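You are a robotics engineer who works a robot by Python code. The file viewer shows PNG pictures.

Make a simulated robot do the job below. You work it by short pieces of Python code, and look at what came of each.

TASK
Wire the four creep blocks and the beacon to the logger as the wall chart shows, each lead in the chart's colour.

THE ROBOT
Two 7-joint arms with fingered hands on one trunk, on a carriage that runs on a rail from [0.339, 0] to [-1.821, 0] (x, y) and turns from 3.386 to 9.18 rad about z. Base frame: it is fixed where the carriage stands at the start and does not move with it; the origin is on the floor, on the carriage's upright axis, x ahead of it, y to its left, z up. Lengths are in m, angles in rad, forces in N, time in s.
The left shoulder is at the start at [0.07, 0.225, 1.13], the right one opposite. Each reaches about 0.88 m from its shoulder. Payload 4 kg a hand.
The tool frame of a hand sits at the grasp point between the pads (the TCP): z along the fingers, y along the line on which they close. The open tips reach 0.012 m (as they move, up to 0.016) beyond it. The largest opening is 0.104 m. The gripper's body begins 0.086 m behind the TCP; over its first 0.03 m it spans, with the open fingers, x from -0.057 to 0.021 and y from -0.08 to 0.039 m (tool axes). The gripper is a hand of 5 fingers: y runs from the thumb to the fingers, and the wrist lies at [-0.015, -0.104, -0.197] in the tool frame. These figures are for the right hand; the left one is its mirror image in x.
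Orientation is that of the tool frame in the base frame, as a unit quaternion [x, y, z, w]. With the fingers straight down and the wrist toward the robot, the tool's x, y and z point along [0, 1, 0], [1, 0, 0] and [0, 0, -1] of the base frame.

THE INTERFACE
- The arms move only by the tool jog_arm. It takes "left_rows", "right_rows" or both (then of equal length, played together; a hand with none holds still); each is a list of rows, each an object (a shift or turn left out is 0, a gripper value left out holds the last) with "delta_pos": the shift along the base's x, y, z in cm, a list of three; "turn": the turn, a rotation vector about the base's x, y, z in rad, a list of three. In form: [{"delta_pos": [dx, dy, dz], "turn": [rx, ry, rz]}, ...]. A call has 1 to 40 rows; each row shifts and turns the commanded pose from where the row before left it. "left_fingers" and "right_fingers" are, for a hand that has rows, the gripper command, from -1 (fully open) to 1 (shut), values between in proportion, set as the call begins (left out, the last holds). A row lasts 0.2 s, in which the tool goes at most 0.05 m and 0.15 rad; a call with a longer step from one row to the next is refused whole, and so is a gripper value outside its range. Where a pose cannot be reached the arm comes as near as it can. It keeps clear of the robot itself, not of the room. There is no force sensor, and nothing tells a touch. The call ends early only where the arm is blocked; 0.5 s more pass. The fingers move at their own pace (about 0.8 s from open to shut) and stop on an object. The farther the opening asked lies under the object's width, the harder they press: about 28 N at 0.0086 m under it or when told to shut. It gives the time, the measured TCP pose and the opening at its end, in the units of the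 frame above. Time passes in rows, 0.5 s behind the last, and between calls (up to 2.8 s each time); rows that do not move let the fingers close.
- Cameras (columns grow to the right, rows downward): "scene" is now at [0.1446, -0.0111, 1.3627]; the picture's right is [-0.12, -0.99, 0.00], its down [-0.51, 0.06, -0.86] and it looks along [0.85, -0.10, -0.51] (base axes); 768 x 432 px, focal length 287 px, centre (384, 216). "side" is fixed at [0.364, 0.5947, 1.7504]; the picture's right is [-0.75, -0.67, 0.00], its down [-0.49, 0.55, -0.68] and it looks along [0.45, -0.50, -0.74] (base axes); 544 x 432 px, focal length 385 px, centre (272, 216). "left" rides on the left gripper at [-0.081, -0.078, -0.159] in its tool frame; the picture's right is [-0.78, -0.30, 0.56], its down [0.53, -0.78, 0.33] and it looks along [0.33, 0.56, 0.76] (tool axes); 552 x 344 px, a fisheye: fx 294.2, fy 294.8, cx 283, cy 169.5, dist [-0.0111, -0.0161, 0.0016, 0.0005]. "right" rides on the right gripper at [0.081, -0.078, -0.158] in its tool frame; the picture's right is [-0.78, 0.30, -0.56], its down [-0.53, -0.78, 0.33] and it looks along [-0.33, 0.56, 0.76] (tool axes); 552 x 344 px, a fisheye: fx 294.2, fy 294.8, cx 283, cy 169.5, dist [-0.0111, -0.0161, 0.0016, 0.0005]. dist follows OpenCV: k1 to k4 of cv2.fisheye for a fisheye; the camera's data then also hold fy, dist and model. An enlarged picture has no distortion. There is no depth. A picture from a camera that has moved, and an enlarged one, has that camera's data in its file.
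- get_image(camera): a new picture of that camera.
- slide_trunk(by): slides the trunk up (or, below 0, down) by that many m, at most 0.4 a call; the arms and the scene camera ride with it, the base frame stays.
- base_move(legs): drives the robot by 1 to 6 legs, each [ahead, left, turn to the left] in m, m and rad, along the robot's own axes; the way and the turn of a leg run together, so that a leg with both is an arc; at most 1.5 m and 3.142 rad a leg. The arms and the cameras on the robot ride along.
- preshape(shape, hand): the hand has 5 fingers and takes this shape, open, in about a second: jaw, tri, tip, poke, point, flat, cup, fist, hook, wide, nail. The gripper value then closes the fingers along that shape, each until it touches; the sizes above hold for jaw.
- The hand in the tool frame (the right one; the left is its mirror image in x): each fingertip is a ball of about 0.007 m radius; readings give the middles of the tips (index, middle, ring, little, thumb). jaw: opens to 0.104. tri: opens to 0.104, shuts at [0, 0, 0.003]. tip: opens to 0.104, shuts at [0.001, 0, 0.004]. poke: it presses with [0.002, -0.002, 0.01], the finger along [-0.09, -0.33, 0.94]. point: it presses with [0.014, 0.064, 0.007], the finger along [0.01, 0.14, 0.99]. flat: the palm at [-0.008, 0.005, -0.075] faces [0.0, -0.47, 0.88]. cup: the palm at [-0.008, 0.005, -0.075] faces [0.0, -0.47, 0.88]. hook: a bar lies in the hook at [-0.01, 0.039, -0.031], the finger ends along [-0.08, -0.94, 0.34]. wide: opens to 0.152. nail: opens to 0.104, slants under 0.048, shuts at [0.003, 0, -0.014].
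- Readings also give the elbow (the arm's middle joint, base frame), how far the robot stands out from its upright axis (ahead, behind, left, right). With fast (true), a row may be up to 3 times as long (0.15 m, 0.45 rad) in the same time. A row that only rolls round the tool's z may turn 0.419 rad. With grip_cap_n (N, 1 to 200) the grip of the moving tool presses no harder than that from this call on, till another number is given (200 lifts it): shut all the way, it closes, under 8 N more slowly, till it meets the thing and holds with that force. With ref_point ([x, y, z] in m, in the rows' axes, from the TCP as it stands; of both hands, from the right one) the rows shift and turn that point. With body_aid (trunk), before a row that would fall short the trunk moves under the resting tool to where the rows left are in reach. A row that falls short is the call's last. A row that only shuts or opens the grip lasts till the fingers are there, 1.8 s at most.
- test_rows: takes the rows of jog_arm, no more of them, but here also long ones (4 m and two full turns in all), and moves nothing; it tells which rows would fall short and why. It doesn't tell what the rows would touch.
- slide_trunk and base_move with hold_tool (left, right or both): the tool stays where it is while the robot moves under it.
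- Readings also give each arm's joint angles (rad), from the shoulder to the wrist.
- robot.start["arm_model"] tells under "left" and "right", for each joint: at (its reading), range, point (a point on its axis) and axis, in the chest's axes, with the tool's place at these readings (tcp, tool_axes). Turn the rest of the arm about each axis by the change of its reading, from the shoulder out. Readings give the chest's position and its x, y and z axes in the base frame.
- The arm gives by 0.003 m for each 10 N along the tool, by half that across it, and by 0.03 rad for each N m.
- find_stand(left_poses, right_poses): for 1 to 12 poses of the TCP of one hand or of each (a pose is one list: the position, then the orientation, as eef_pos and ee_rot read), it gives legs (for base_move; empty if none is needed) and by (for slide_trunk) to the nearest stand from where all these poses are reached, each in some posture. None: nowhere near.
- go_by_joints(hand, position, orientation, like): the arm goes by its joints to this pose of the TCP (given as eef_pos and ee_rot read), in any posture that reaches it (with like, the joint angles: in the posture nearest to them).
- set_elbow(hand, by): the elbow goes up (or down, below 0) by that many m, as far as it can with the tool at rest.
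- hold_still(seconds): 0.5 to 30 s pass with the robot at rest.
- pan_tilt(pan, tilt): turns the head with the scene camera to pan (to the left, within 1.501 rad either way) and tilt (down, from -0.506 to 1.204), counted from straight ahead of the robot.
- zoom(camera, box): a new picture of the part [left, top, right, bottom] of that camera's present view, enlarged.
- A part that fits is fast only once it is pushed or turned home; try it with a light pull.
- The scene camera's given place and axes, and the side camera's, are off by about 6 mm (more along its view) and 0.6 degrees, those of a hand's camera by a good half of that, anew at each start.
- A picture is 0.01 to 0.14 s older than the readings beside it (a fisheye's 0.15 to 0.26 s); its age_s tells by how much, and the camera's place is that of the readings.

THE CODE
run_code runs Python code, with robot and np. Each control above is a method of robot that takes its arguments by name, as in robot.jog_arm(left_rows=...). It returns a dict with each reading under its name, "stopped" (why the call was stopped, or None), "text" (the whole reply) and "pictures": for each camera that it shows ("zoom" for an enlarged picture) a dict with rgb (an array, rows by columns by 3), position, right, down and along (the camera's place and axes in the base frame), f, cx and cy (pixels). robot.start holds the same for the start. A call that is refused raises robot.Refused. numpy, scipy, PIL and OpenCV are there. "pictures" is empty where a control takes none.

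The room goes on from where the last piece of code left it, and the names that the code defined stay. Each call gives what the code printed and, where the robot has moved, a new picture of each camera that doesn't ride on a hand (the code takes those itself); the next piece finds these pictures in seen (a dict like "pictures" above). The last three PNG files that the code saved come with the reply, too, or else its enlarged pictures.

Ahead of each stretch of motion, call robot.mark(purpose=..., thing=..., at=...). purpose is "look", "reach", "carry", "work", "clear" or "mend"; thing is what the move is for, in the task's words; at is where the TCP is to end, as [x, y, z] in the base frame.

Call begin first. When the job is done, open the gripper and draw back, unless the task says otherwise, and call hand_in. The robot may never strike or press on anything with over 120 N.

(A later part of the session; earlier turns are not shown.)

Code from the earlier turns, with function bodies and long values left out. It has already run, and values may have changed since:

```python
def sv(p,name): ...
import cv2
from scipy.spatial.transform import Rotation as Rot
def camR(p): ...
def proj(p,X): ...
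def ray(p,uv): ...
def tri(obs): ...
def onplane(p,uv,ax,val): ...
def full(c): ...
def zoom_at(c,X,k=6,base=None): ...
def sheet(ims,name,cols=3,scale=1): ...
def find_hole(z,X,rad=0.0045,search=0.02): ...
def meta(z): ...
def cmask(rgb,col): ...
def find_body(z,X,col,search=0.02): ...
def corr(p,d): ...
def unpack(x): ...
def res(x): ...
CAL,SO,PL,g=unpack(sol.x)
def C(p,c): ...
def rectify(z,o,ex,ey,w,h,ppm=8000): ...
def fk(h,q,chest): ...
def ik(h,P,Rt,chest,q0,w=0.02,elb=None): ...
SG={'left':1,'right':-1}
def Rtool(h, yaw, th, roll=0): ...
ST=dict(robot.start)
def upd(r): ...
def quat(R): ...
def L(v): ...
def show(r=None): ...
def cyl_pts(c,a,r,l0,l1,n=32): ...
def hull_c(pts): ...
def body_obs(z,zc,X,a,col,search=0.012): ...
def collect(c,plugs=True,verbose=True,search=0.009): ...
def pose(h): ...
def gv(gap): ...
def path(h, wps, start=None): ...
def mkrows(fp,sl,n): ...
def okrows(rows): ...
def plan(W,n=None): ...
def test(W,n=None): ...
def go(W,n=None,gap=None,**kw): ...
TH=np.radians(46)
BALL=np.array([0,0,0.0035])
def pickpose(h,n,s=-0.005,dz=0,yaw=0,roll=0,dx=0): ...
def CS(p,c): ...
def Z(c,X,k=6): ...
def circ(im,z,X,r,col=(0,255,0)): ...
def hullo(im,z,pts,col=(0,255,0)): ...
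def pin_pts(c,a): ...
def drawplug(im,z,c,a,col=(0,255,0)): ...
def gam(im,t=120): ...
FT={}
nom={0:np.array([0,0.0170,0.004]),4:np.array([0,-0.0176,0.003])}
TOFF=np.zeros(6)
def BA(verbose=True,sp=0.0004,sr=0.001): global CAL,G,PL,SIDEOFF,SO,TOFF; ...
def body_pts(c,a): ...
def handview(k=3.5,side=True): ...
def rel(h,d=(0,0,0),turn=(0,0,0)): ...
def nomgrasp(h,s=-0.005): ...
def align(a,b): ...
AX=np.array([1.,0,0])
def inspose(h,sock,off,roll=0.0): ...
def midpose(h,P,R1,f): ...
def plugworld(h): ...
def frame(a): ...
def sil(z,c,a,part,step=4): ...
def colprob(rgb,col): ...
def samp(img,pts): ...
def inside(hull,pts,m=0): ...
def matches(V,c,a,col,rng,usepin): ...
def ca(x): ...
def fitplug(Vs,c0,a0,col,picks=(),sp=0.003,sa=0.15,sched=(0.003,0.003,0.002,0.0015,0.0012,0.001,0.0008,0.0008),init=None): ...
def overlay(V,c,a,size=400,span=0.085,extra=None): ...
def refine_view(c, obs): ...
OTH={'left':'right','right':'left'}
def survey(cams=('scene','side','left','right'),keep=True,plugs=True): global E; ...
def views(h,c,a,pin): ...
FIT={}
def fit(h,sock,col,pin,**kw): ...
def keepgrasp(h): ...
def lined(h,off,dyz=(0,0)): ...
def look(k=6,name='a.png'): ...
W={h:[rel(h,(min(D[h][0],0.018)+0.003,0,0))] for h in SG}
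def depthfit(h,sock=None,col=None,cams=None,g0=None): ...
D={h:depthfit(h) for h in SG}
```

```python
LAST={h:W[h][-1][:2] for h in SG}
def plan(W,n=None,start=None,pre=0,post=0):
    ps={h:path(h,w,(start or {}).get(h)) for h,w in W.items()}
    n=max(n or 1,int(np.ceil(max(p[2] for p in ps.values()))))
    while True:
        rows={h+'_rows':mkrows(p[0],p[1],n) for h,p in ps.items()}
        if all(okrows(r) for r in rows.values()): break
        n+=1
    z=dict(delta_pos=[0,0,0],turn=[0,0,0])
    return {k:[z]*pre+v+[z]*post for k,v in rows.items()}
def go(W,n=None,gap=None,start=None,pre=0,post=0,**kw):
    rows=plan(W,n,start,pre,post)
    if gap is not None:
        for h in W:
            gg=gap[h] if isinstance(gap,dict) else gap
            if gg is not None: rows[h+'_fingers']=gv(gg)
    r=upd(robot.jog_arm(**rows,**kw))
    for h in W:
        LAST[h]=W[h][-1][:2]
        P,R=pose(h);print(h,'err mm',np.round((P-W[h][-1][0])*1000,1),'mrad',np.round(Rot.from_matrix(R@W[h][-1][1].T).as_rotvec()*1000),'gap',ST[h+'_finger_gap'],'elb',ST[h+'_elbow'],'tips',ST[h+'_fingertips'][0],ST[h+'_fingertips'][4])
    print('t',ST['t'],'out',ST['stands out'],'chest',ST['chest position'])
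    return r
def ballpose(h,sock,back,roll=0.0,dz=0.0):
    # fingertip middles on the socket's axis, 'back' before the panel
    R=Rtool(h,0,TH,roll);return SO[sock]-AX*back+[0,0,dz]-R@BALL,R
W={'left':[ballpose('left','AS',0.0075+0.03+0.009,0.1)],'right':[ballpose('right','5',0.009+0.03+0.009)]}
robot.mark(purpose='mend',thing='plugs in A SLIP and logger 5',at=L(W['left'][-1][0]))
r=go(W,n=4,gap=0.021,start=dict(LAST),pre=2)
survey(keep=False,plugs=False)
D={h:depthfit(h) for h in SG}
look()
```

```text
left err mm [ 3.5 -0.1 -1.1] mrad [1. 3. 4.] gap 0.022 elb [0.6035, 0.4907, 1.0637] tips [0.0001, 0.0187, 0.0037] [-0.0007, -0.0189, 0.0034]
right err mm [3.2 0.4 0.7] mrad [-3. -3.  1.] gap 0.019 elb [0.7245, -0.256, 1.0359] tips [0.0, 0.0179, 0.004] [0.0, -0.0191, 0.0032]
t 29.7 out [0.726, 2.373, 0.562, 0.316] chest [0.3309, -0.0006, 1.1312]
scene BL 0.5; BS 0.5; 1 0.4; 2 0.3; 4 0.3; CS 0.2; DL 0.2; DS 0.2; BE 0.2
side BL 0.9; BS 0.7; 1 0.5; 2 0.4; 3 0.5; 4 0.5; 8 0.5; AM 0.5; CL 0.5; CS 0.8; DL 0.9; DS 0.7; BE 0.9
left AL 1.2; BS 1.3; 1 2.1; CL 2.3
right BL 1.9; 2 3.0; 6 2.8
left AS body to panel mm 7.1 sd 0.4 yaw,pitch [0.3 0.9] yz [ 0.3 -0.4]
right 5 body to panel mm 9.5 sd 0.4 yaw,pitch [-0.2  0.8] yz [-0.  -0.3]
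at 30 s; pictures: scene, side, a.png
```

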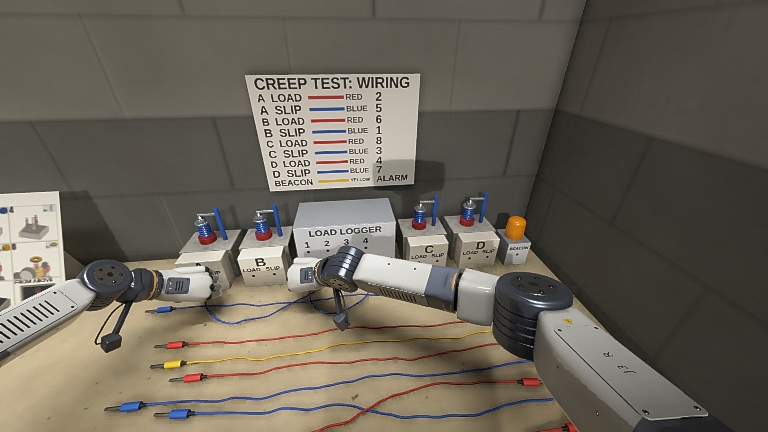

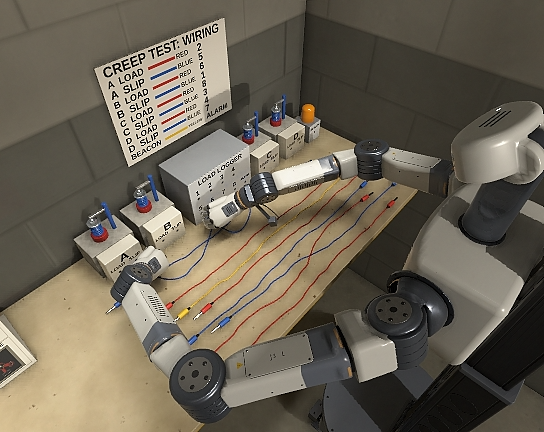

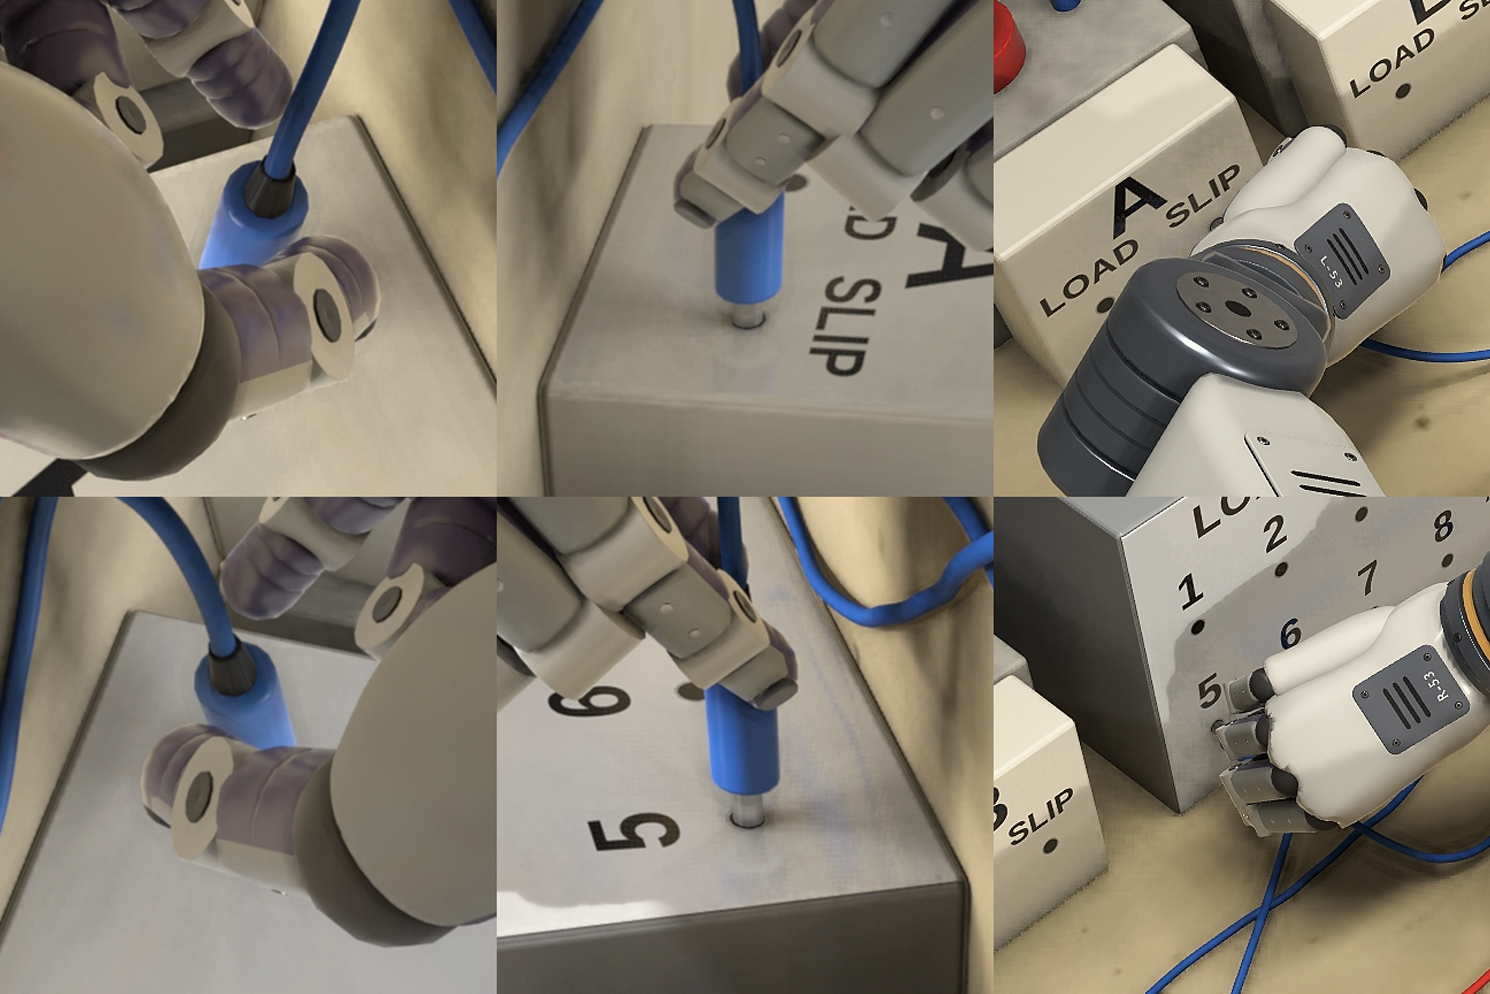

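```python
W={'left':[ballpose('left','AS',0.0305,0.1,0.0005)],'right':[ballpose('right','5',0.0305,0,-0.0005)]}
robot.mark(purpose='work',thing='plugs into A SLIP and logger 5',at=L(W['left'][-1][0]))
r=go(W,n=6,gap=0.005,start=dict(LAST),pre=2)
survey(keep=False,plugs=False)
D={h:depthfit(h) for h in SG}
look()
```

```text
left err mm [-4.4 -0.3 -6.7] mrad [ 0. 15. -0.] gap 0.006 elb [0.6132, 0.4814, 1.0591] tips [-0.0022, 0.0035, 0.0021] [-0.0042, -0.0057, 0.002]
right err mm [-4.   1.8  1.2] mrad [-3. -1.  3.] gap 0.0037 elb [0.7281, -0.239, 1.0412] tips [0.0014, 0.0076, 0.0039] [0.0014, -0.011, 0.0024]
t 32.6 out [0.736, 2.373, 0.553, 0.305] chest [0.3288, 0.0004, 1.1301]
scene BL 0.5; BS 0.5; 1 0.4; 2 0.4; 4 0.3; CS 0.3; DL 0.4; DS 0.2; BE 0.3
side BL 0.9; BS 0.7; 1 0.6; 2 0.4; 3 0.5; 4 0.5; CL 0.5; CS 0.7; DL 0.9; DS 0.8; BE 0.9
left AL 1.0; BS 1.2; 1 1.4
right BL 0.4; BS 0.3; 2 0.4; 6 0.5
left AS body to panel mm 4.6 sd 0.4 yaw,pitch [ 0.1 -0.3] yz [0.3 0.6]
right 5 body to panel mm 0.8 sd 0.5 yaw,pitch [-0.5  0.8] yz [ 0.  -0.1]
at 33 s; pictures: scene, side, a.png
```

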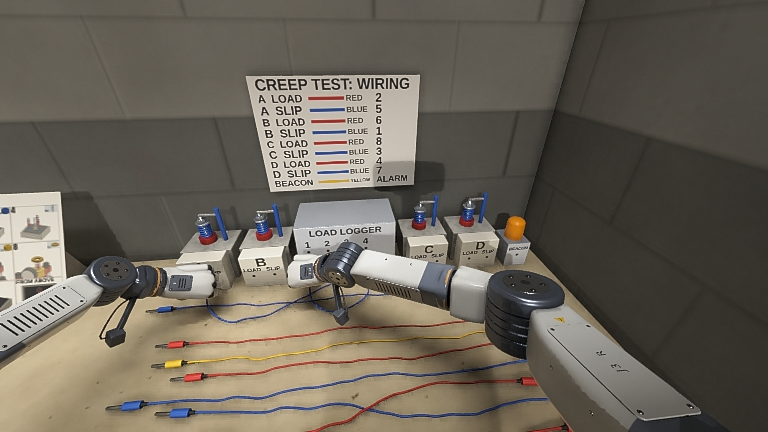

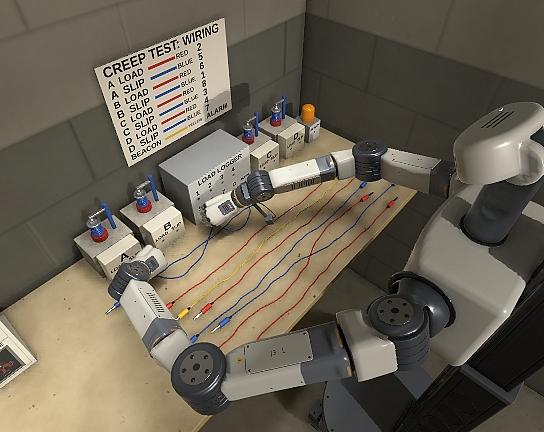

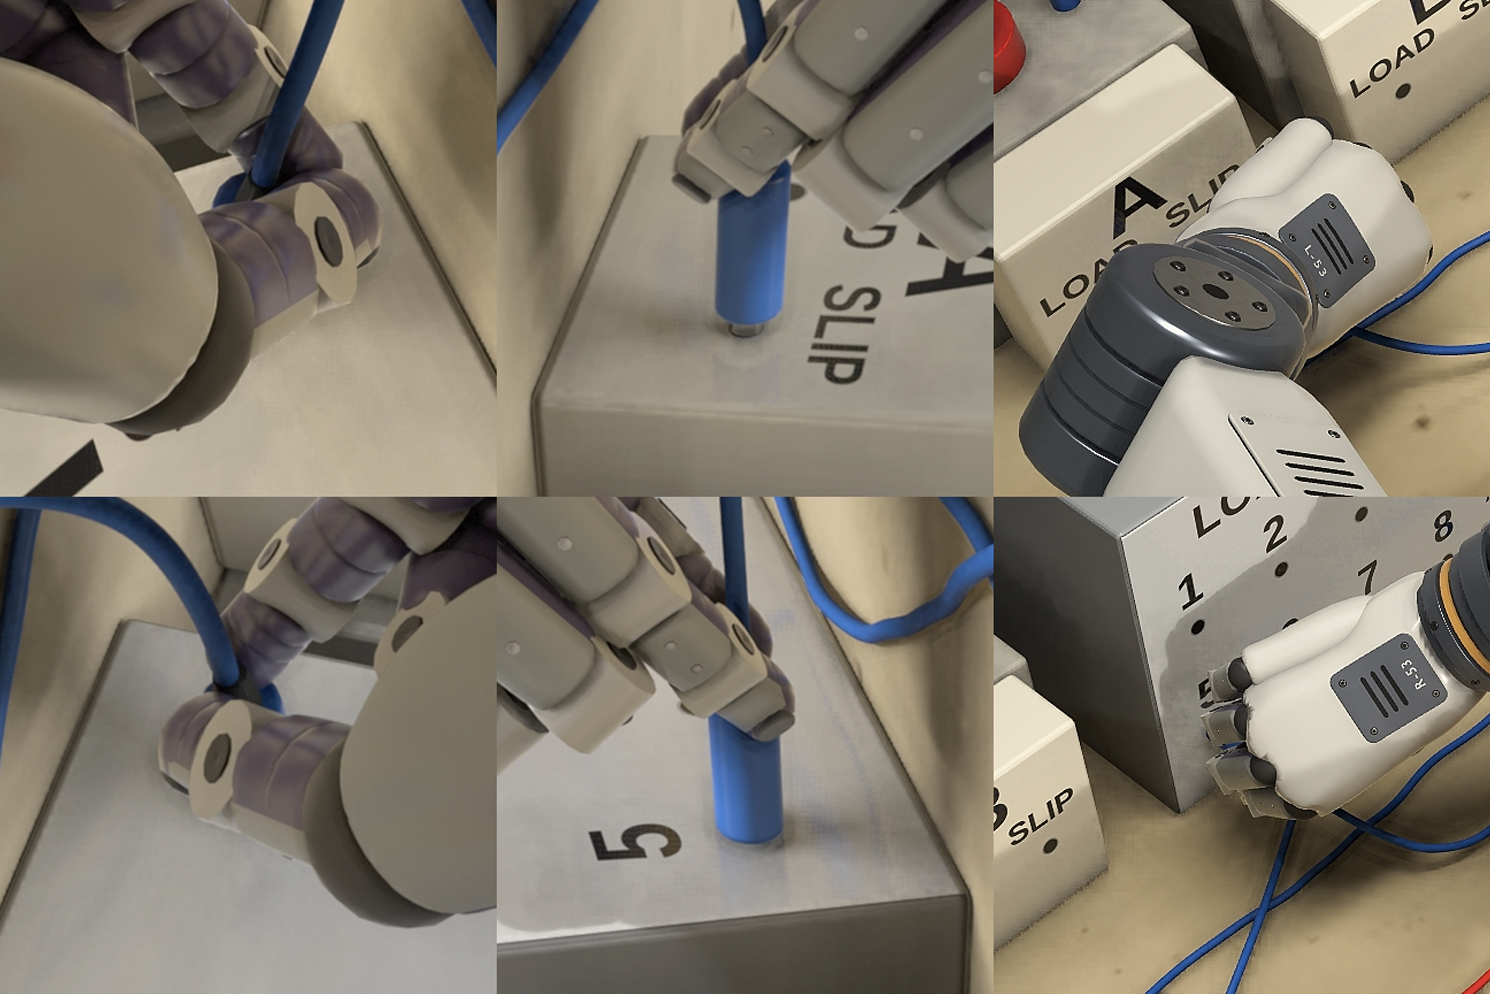

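```python
W={'left':[ballpose('left','AS',0.0046+0.021,0.1,0.001)],'right':[ballpose('right','5',0.019,0,-0.0005)]}
robot.mark(purpose='mend',thing='plugs in A SLIP and logger 5',at=L(W['left'][-1][0]))
r=go(W,n=3,gap=0.021,start=dict(LAST),pre=2)
r=go({h:[LAST[h]] for h in SG},n=1,gap=0.0,start=dict(LAST),grip_cap_n=30)
survey(keep=False,plugs=False)
D={h:depthfit(h) for h in SG}
look()
```

```text
left err mm [ 4.4  0.3 -1.5] mrad [-0.  3.  1.] gap 0.0216 elb [0.6192, 0.4739, 1.0589] tips [0.0005, 0.0184, 0.0044] [0.0001, -0.0187, 0.0025]
right err mm [ 2.4 -0.8 -0.3] mrad [-4. -3.  0.] gap 0.0212 elb [0.7275, -0.2299, 1.0389] tips [0.0006, 0.0179, 0.0037] [-0.0001, -0.0193, 0.0029]
t 34.6 out [0.755, 2.373, 0.547, 0.295] chest [0.3312, -0.0014, 1.1318]
left err mm [ 3.2  0.2 -2.2] mrad [4. 5. 1.] gap 0.0089 elb [0.6215, 0.4771, 1.0572] tips [-0.0015, 0.0097, 0.0036] [-0.0002, -0.0125, 0.0021]
right err mm [ 3.5 -0.  -1.2] mrad [ 3.  4. -1.] gap 0.0059 elb [0.7261, -0.2334, 1.0401] tips [0.0004, 0.0099, 0.0038] [0.0005, -0.0095, 0.0021]
t 36.7 out [0.755, 2.373, 0.548, 0.296] chest [0.3334, -0.0002, 1.1309]
scene BL 0.5; BS 0.5; DL 0.2; DS 0.2; BE 0.2
side BL 0.9; BS 0.7; 1 0.6; 2 0.4; 3 0.5; 4 0.5; CL 0.5; CS 0.7; DL 0.9; DS 0.7; BE 0.9
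left AL 1.7; BS 1.6; 1 2.2; AM 2.4
right BL 3.0; BS 2.8; 2 3.5; 6 2.8
left AS body to panel mm 2.8 sd 0.4 yaw,pitch [ 0.3 -0.2] yz [-0.3  0.4]
right 5 body to panel mm -0.8 sd 0.4 yaw,pitch [-0.4 -1.4] yz [0.1 0.5]
at 37 s; pictures: scene, side, a.png
```

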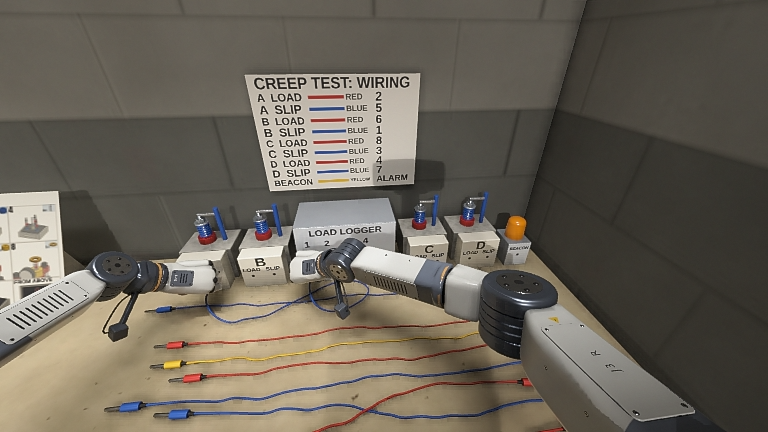

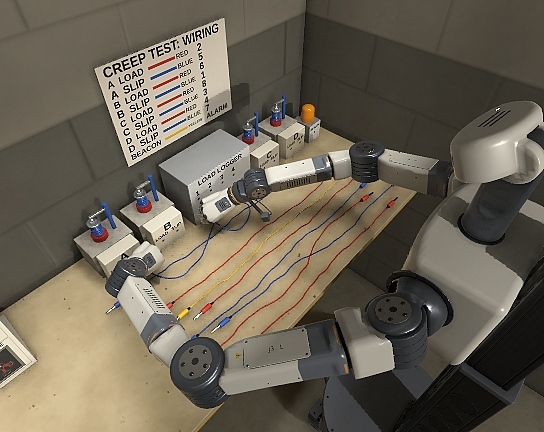

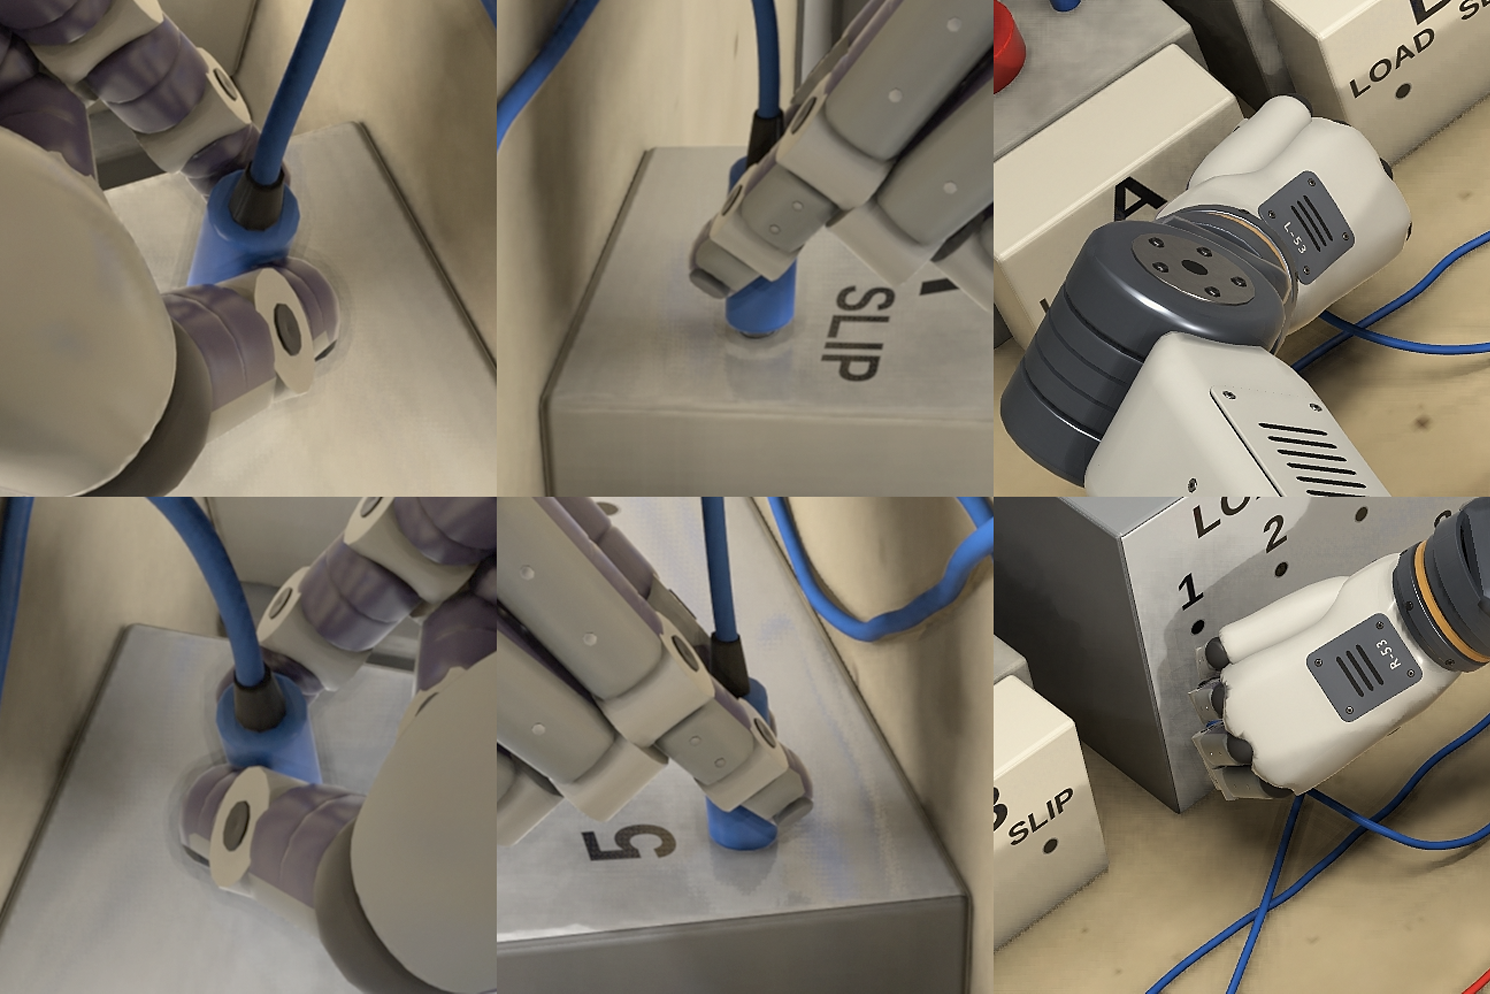

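```python
for h in SG: LAST[h]=(LAST[h][0]+[0.0034,0,-0.001 if h=='left' else -0.0003],LAST[h][1])
def cmd(h,d): return (LAST[h][0]+np.array(d),LAST[h][1])
W={'left':[cmd('left',(0.0065,0,0.0005))],'right':[cmd('right',(-0.003,0,0))]}
robot.mark(purpose='work',thing='plugs in A SLIP and logger 5',at=L(W['left'][-1][0]))
r=go(W,n=4,start=dict(LAST))
survey(keep=False,plugs=False)
D={h:depthfit(h) for h in SG}
look()
```

```text
left err mm [-3.5  2.8 -9.4] mrad [ 5. 15. -0.] gap 0.0073 elb [0.6245, 0.4735, 1.0554] tips [-0.0024, 0.0037, 0.0021] [-0.0041, -0.0053, 0.0006]
right err mm [ 2.7  0.4 -0.8] mrad [ 2.  2. -4.] gap 0.0057 elb [0.7298, -0.2342, 1.0408] tips [0.0004, 0.0099, 0.0038] [0.0005, -0.0095, 0.0021]
t 37.9 out [0.754, 2.373, 0.545, 0.296] chest [0.334, 0.0013, 1.1306]
scene BL 0.6; BS 0.5; DL 0.4; DS 0.2; BE 0.2
side BL 0.9; BS 0.7; 1 0.6; 2 0.4; 3 0.5; 4 0.5; CL 0.5; CS 0.7; DL 0.9; DS 0.8; BE 0.9
left AL 2.0; BS 1.5; 1 3.3; AM 3.8
right BL 1.9; BS 1.8; 2 2.1; 6 1.8
left AS body to panel mm 2.7 sd 0.4 yaw,pitch [ 0.5 -0.1] yz [-0.2  0.5]
right 5 body to panel mm -0.7 sd 0.4 yaw,pitch [-0.5 -1.3] yz [0.2 0.5]
at 38 s; pictures: scene, side, a.png
```

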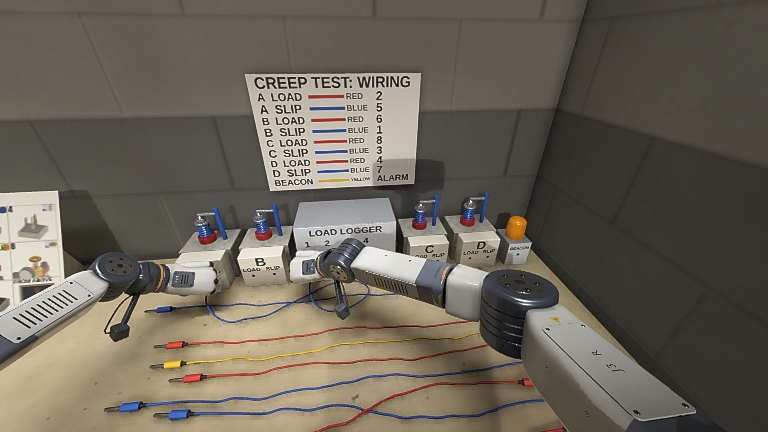

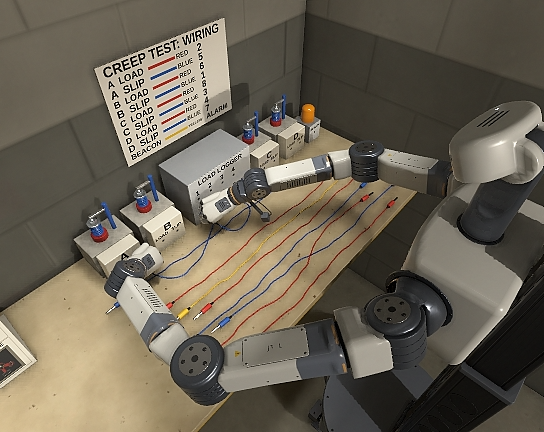

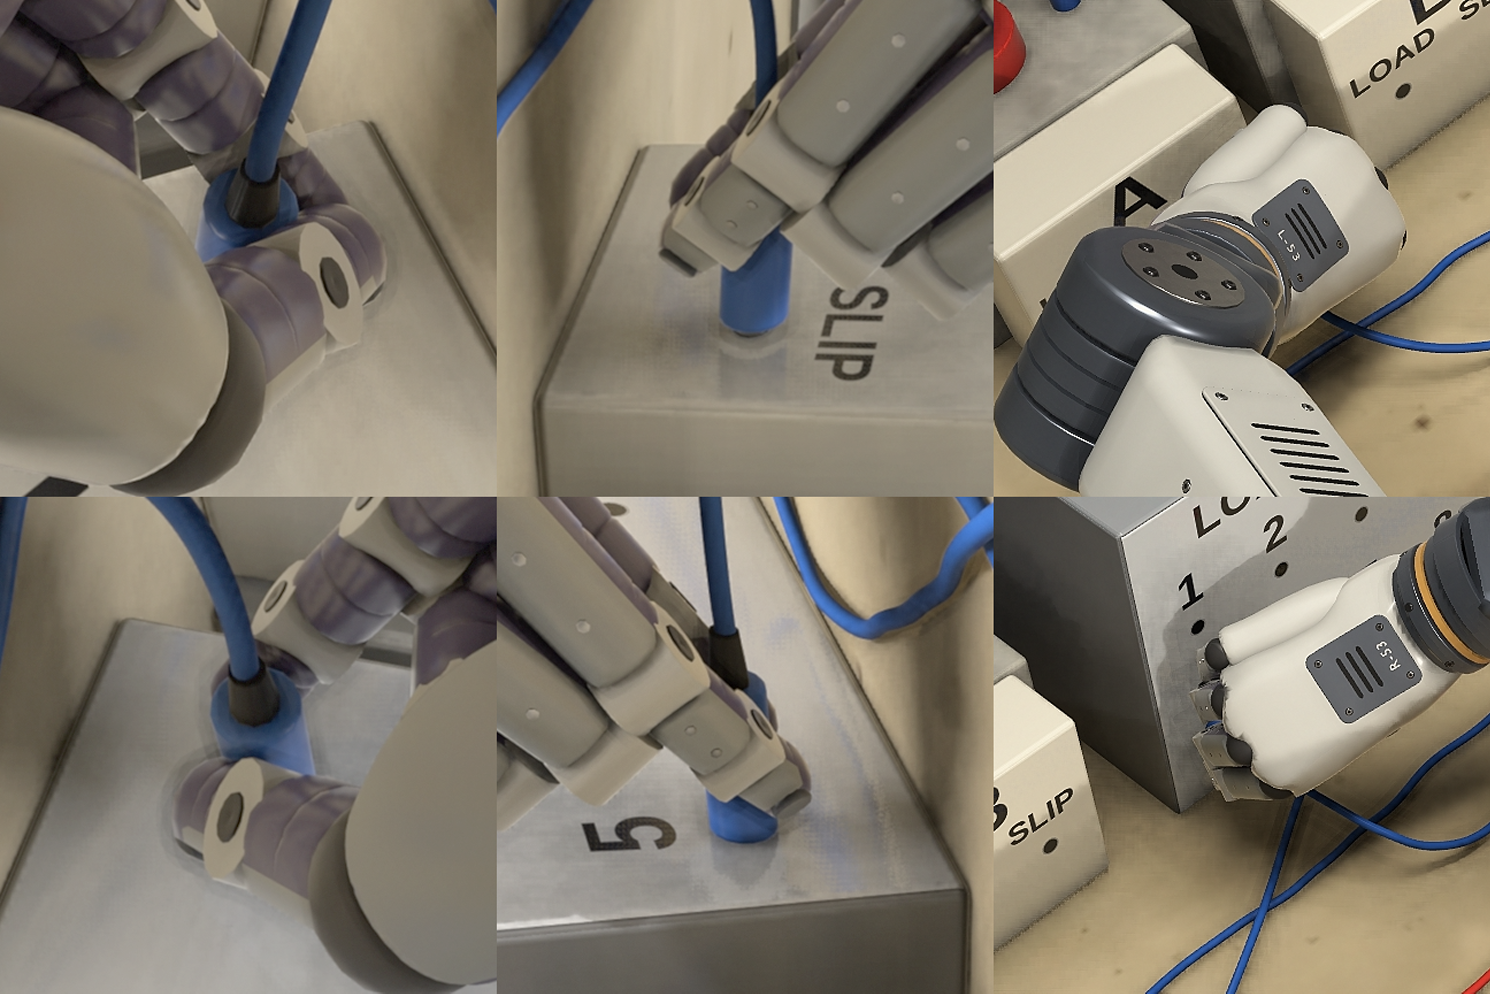

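```python
BCAM={};RCAM={}
for h in SG:
    z,P,R=FT[(h,h)];zc=C(z,h);m=(nom[0]+TOFF[:3]*[-SG[h],1,1]+nom[4]+TOFF[3:]*[-SG[h],1,1]*0.3)/2
    BCAM[h]=camR(zc)@(P+R@m-zc['position']);RCAM[h]=camR(zc)@R
def ballworld(h,z=None):
    if z is None: z=corr(CS(full(h),h),refine_view(h,E.get(h)))
    return z['position']+camR(z).T@BCAM[h]
def depthfit(h,sock=None,col=None,cams=None,g0=None):
    if sock is None: sock,col=FIT[h][3:5]
    c=SO[sock]-AX*(0.015+0.008);Vs=[]
    for cam in (cams or [h,OTH[h]]):
        b=CS(full(cam),cam);d=np.linalg.norm(b['position']-c);z=Z(cam,c,4 if d<0.22 else 6)
        if z is None: continue
        Vs.append(dict(cam=cam,z=corr(z,refine_view(cam,E.get(cam))),sd=0.0005 if E.get(cam) else 0.0012))
    if g0 is None:
        gs=np.arange(0,0.026,0.001);sc=[]
        for gg in gs:
            cc=SO[sock]-AX*(0.015+gg);t=0
            for V in Vs:
                z=V['z'];m=np.zeros(z['rgb'].shape[:2],np.uint8);cv2.fillConvexPoly(m,sil(z,cc,AX,'body')[2].astype(np.int32),1)
                V.setdefault('m',colprob(z['rgb'],col)>0.5);t+=V['m'][m>0].mean() if m.any() else 0
            sc.append(t)
        g0=gs[int(np.argmax(sc))]
    c=SO[sock]-AX*(0.015+g0)
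    c,a,sd,sa,e=fitplug(Vs,c,AX,col,sp=np.array([0.004,0.0006,0.0006]),sa=0.02);gap=SO[sock][0]-c[0]-0.015
    b=None
    if Vs[0]['cam']==h:
        z0=Vs[0]['z0'];bw=ballworld(h,z0)-camR(z0).T@np.array([e[0],e[1],0]);rear=c-a*0.015;b=frame(a)@(bw-rear)
    print(h,sock,'body to panel mm',round(gap*1000,1),'sd',round(sd[0]*1000,1),'yaw,pitch',np.round(np.degrees([np.arctan2(a[1],a[0]),np.arcsin(a[2])]),1),'yz',np.round((c-SO[sock])[1:]*1000,1),'tips from rear face',None if b is None else np.round(b*1000,1))
    return gap,[overlay(V,c,a,400,0.07,[SO[sock]]) for V in Vs],b
D={h:depthfit(h) for h in SG}
W={'left':[ballpose('left','AS',0.0027+0.030+0.008,0.1,0.002)],'right':[cmd('right',(-0.008,0,0.004))]}
robot.mark(purpose='mend',thing='plug in A SLIP',at=L(W['left'][-1][0]))
r=go(W,n=4,gap=0.021,start=dict(LAST),pre=2)
survey(keep=False,plugs=False)
D={h:depthfit(h) for h in SG}
look()
```

```text
left AS body to panel mm 2.7 sd 0.5 yaw,pitch [0.5 0.1] yz [-0.2  0.4] tips from rear face [ 14.6   3.1 -10.9]
right 5 body to panel mm -0.8 sd 0.5 yaw,pitch [-0.5 -1.3] yz [0.2 0.5] tips from rear face [15.6 -0.9 -3.9]
left err mm [ 0.7 -0.5 -1.1] mrad [1. 3. 4.] gap 0.021 elb [0.6035, 0.4896, 1.0572] tips [-0.0001, 0.0192, 0.0037] [0.0005, -0.0191, 0.0024]
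right err mm [-1.3 -0.9  0.5] mrad [ 3. -0. -1.] gap 0.0226 elb [0.727, -0.243, 1.0421] tips [-0.0004, 0.018, 0.0035] [0.0004, -0.0193, 0.0032]
t 40.8 out [0.743, 2.373, 0.561, 0.305] chest [0.3319, -0.0009, 1.131]
scene BL 0.5; BS 0.5; DL 0.2; DS 0.2; BE 0.2
side BL 0.9; BS 0.7; 1 0.6; 2 0.4; 3 0.5; 4 0.5; CS 0.7; DL 0.9; DS 0.7; BE 0.9
left AL 0.3; BS 1.1; 1 2.1; AM 2.5; CL 3.1
right BL 1.4; BS 1.4; 2 1.5; 6 1.4
left AS body to panel mm 2.2 sd 0.5 yaw,pitch [ 0.8 -0.2] yz [0.  0.3] tips from rear face [-7.9  1.4  1.4]
right 5 body to panel mm -0.7 sd 0.5 yaw,pitch [-0.3 -0.7] yz [0.1 0.4] tips from rear face [ 4.  -0.4  2.1]
at 41 s; pictures: scene, side, a.png
```

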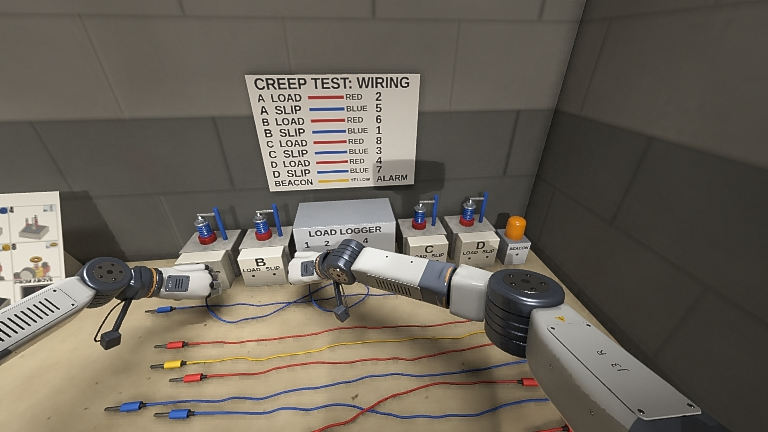

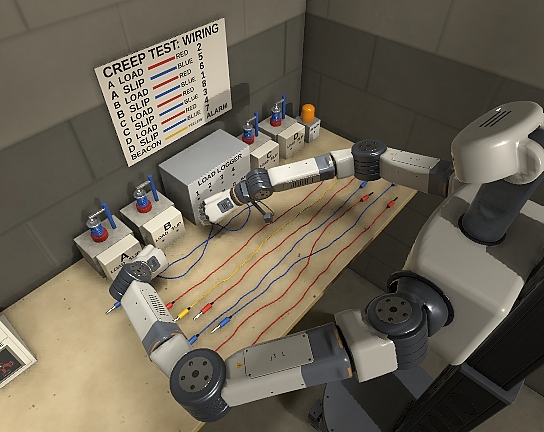

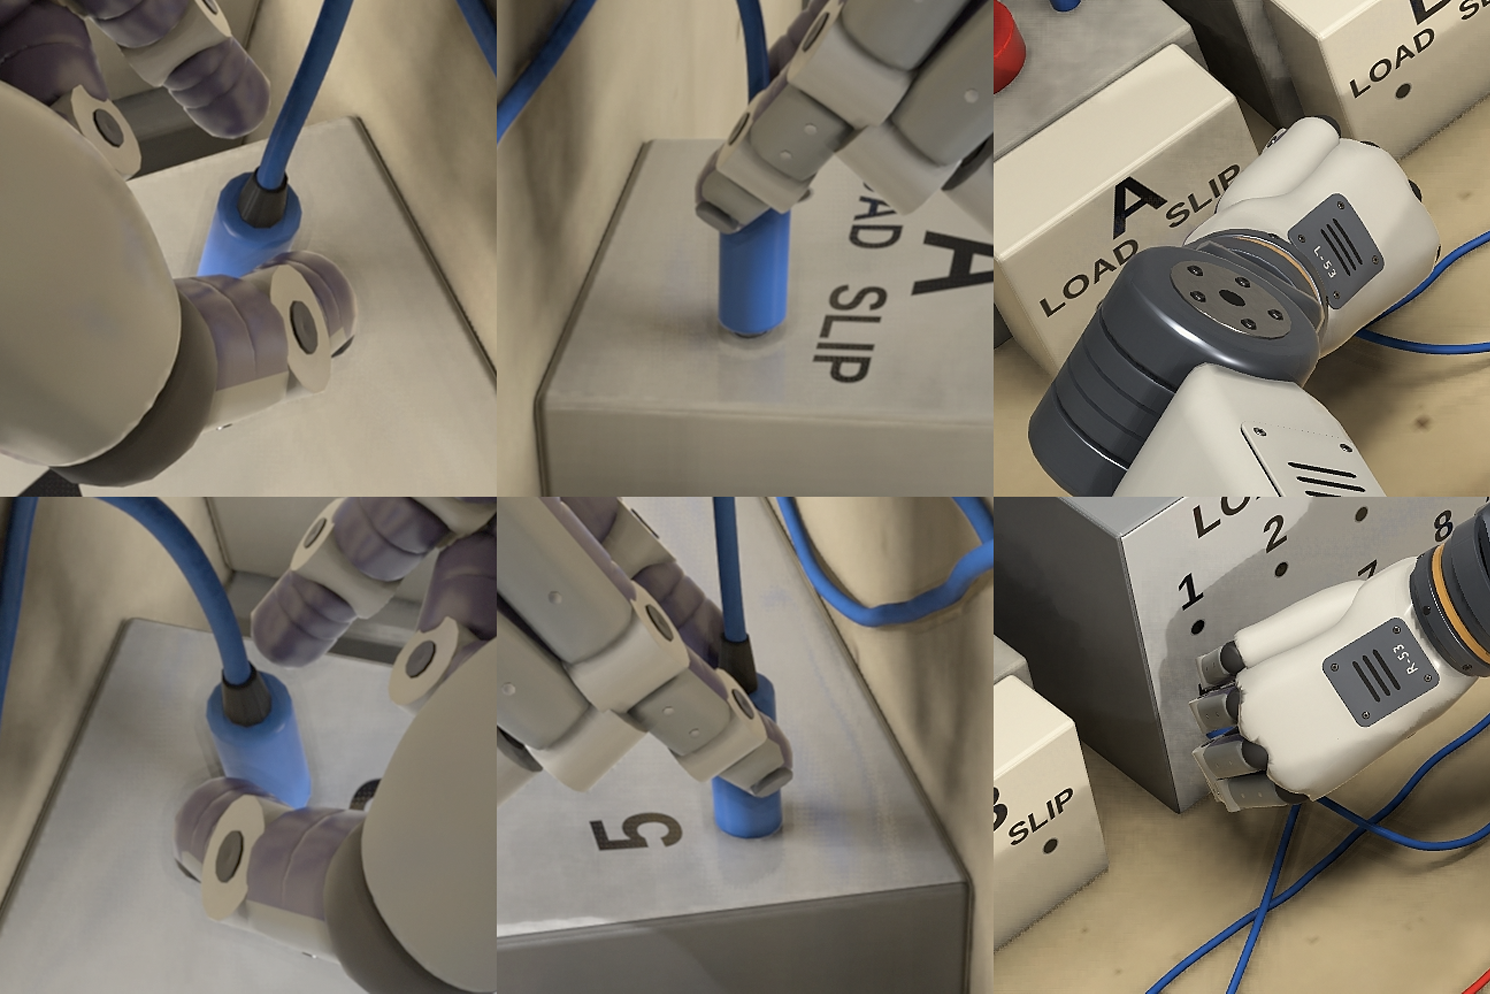

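```python
W={'left':[cmd('left',(0.001,-0.001,-0.0005))+(2.0,),cmd('left',(0.012,-0.001,-0.0005))]}
robot.mark(purpose='work',thing='plug into A SLIP',at=L(W['left'][-1][0]))
r=go(W,n=6,gap=0.006,start=dict(LAST),pre=1,grip_cap_n=20)
survey(keep=False,plugs=False)
D={h:depthfit(h) for h in SG}
look()
```

```text
left err mm [-6.5  0.9 -1.3] mrad [-1.  9. -1.] gap 0.0087 elb [0.6106, 0.4844, 1.0605] tips [-0.0019, 0.0081, 0.003] [-0.0018, -0.0086, 0.0023]
t 43.5 out [0.742, 2.373, 0.555, 0.305] chest [0.3304, 0.0009, 1.1305]
scene BL 0.5; BS 0.5; DL 0.2; DS 0.2; BE 0.2
side BL 0.9; BS 0.7; 1 0.6; 2 0.4; 3 0.5; 4 0.5; CS 0.7; DL 0.9; DS 0.7; BE 0.9
left AL 1.8; BS 2.0; 1 2.7; AM 3.3
right BL 2.0; BS 1.9; 2 2.0; 6 2.0
left AS body to panel mm 0.4 sd 0.6 yaw,pitch [ 0.2 -0.1] yz [0.  0.3] tips from rear face [-4.2  1.2 -0.5]
right 5 body to panel mm -0.9 sd 0.5 yaw,pitch [-0.2 -0.8] yz [0.  0.4] tips from rear face [3.  0.1 3.2]
at 44 s; pictures: scene, side, a.png
```

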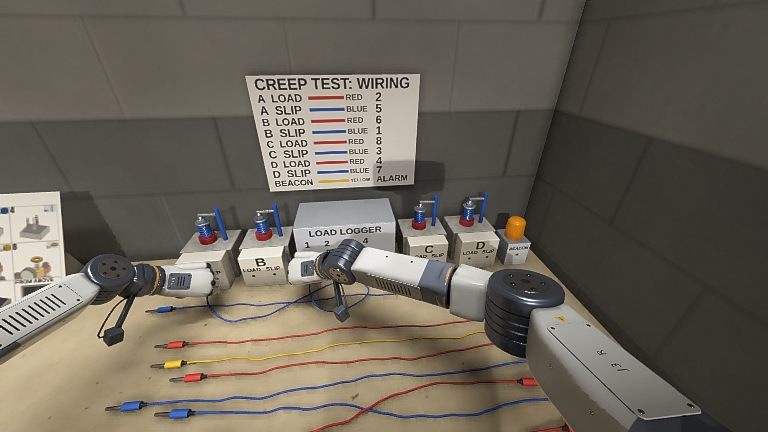

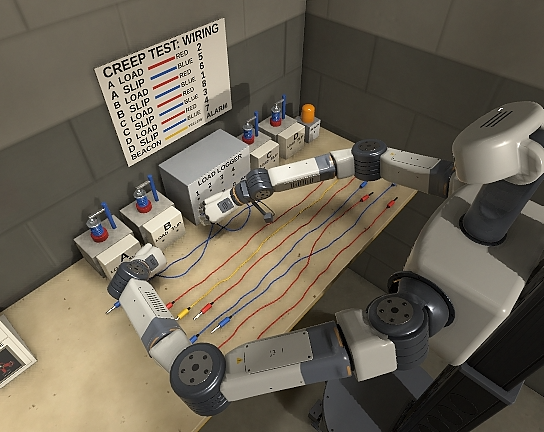

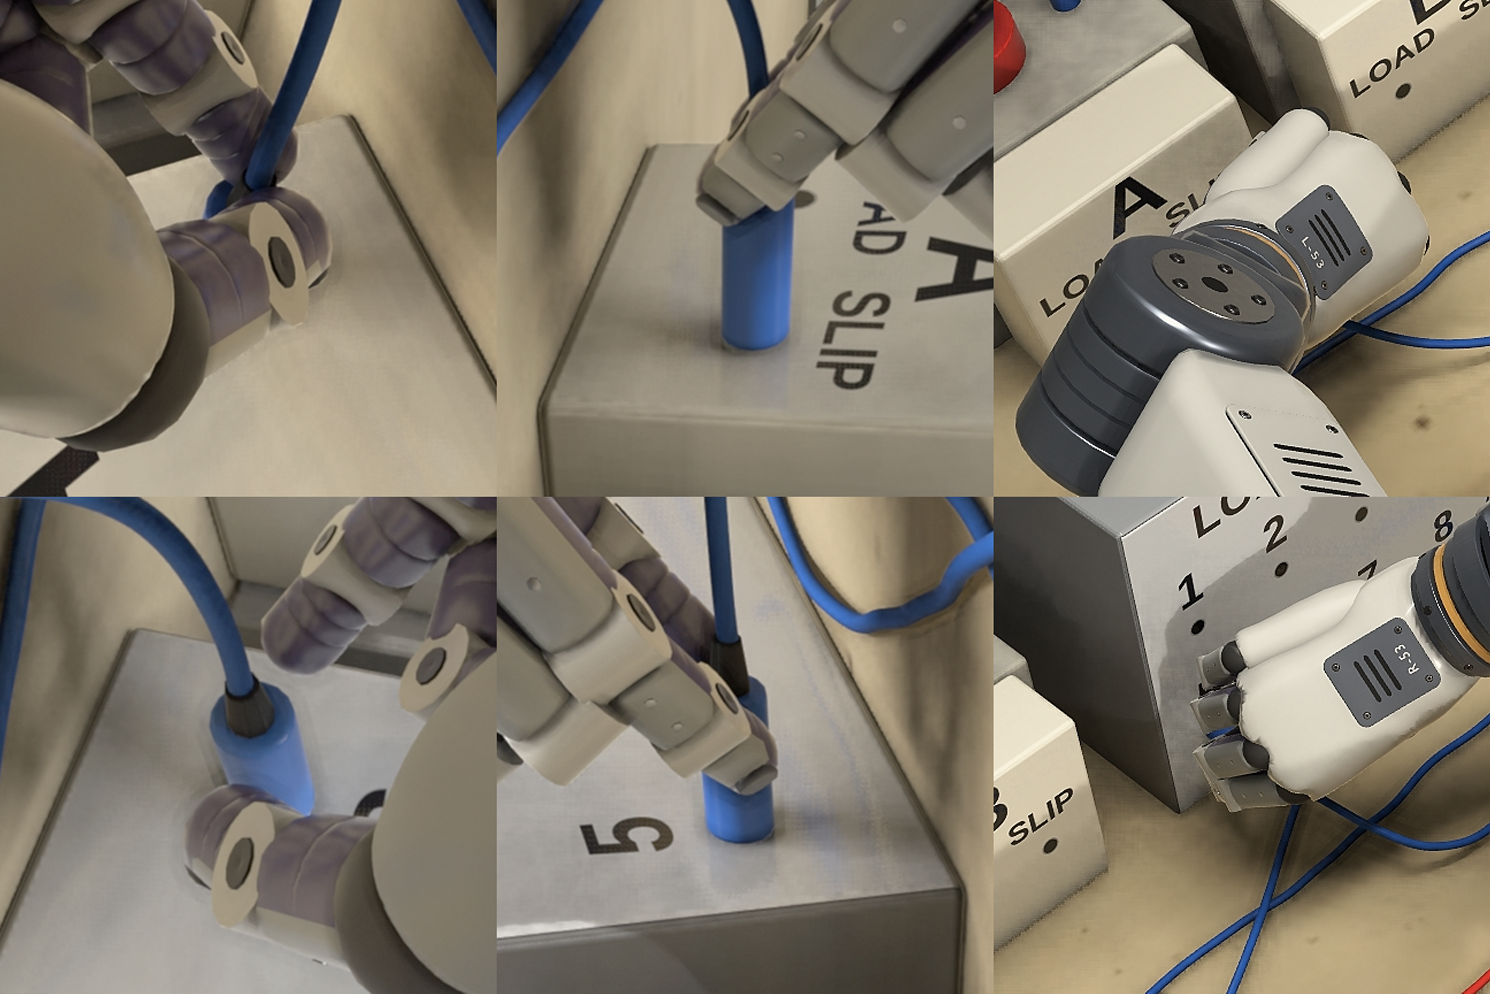

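```python
W={'left':[cmd('left',(-0.0095,0,0))]}
robot.mark(purpose='work',thing='light pull on the plug in A SLIP',at=L(W['left'][-1][0]))
r=go(W,n=3,start=dict(LAST))
survey(keep=False,plugs=False)
D={h:depthfit(h) for h in SG}
look()
```

```text
left err mm [ 1.8  0.7 -1.2] mrad [-1.  1.  3.] gap 0.007 elb [0.6057, 0.488, 1.0631] tips [-0.0006, 0.0077, 0.0031] [-0.0003, -0.0091, 0.0017]
t 44.6 out [0.744, 2.373, 0.559, 0.305] chest [0.3316, -0.0004, 1.131]
scene BL 0.5; BS 0.4; DL 0.3; DS 0.2; BE 0.2
side BL 0.9; BS 0.7; 1 0.6; 2 0.4; 3 0.5; 4 0.5; CS 0.7; DL 0.9; DS 0.7; BE 0.9
left AL 2.3; BS 2.1; 1 3.0; AM 2.8
right BL 3.0; BS 2.8; 2 3.0; 6 2.7
left AS body to panel mm -0.7 sd 0.5 yaw,pitch [ 0.3 -0.2] yz [-0.1  0.3] tips from rear face [-6.8  0.7 -0.4]
right 5 body to panel mm -0.6 sd 0.5 yaw,pitch [-0.2 -0.7] yz [0.1 0.4] tips from rear face [ 4.7 -0.   1.7]
at 45 s; pictures: scene, side, a.png
```

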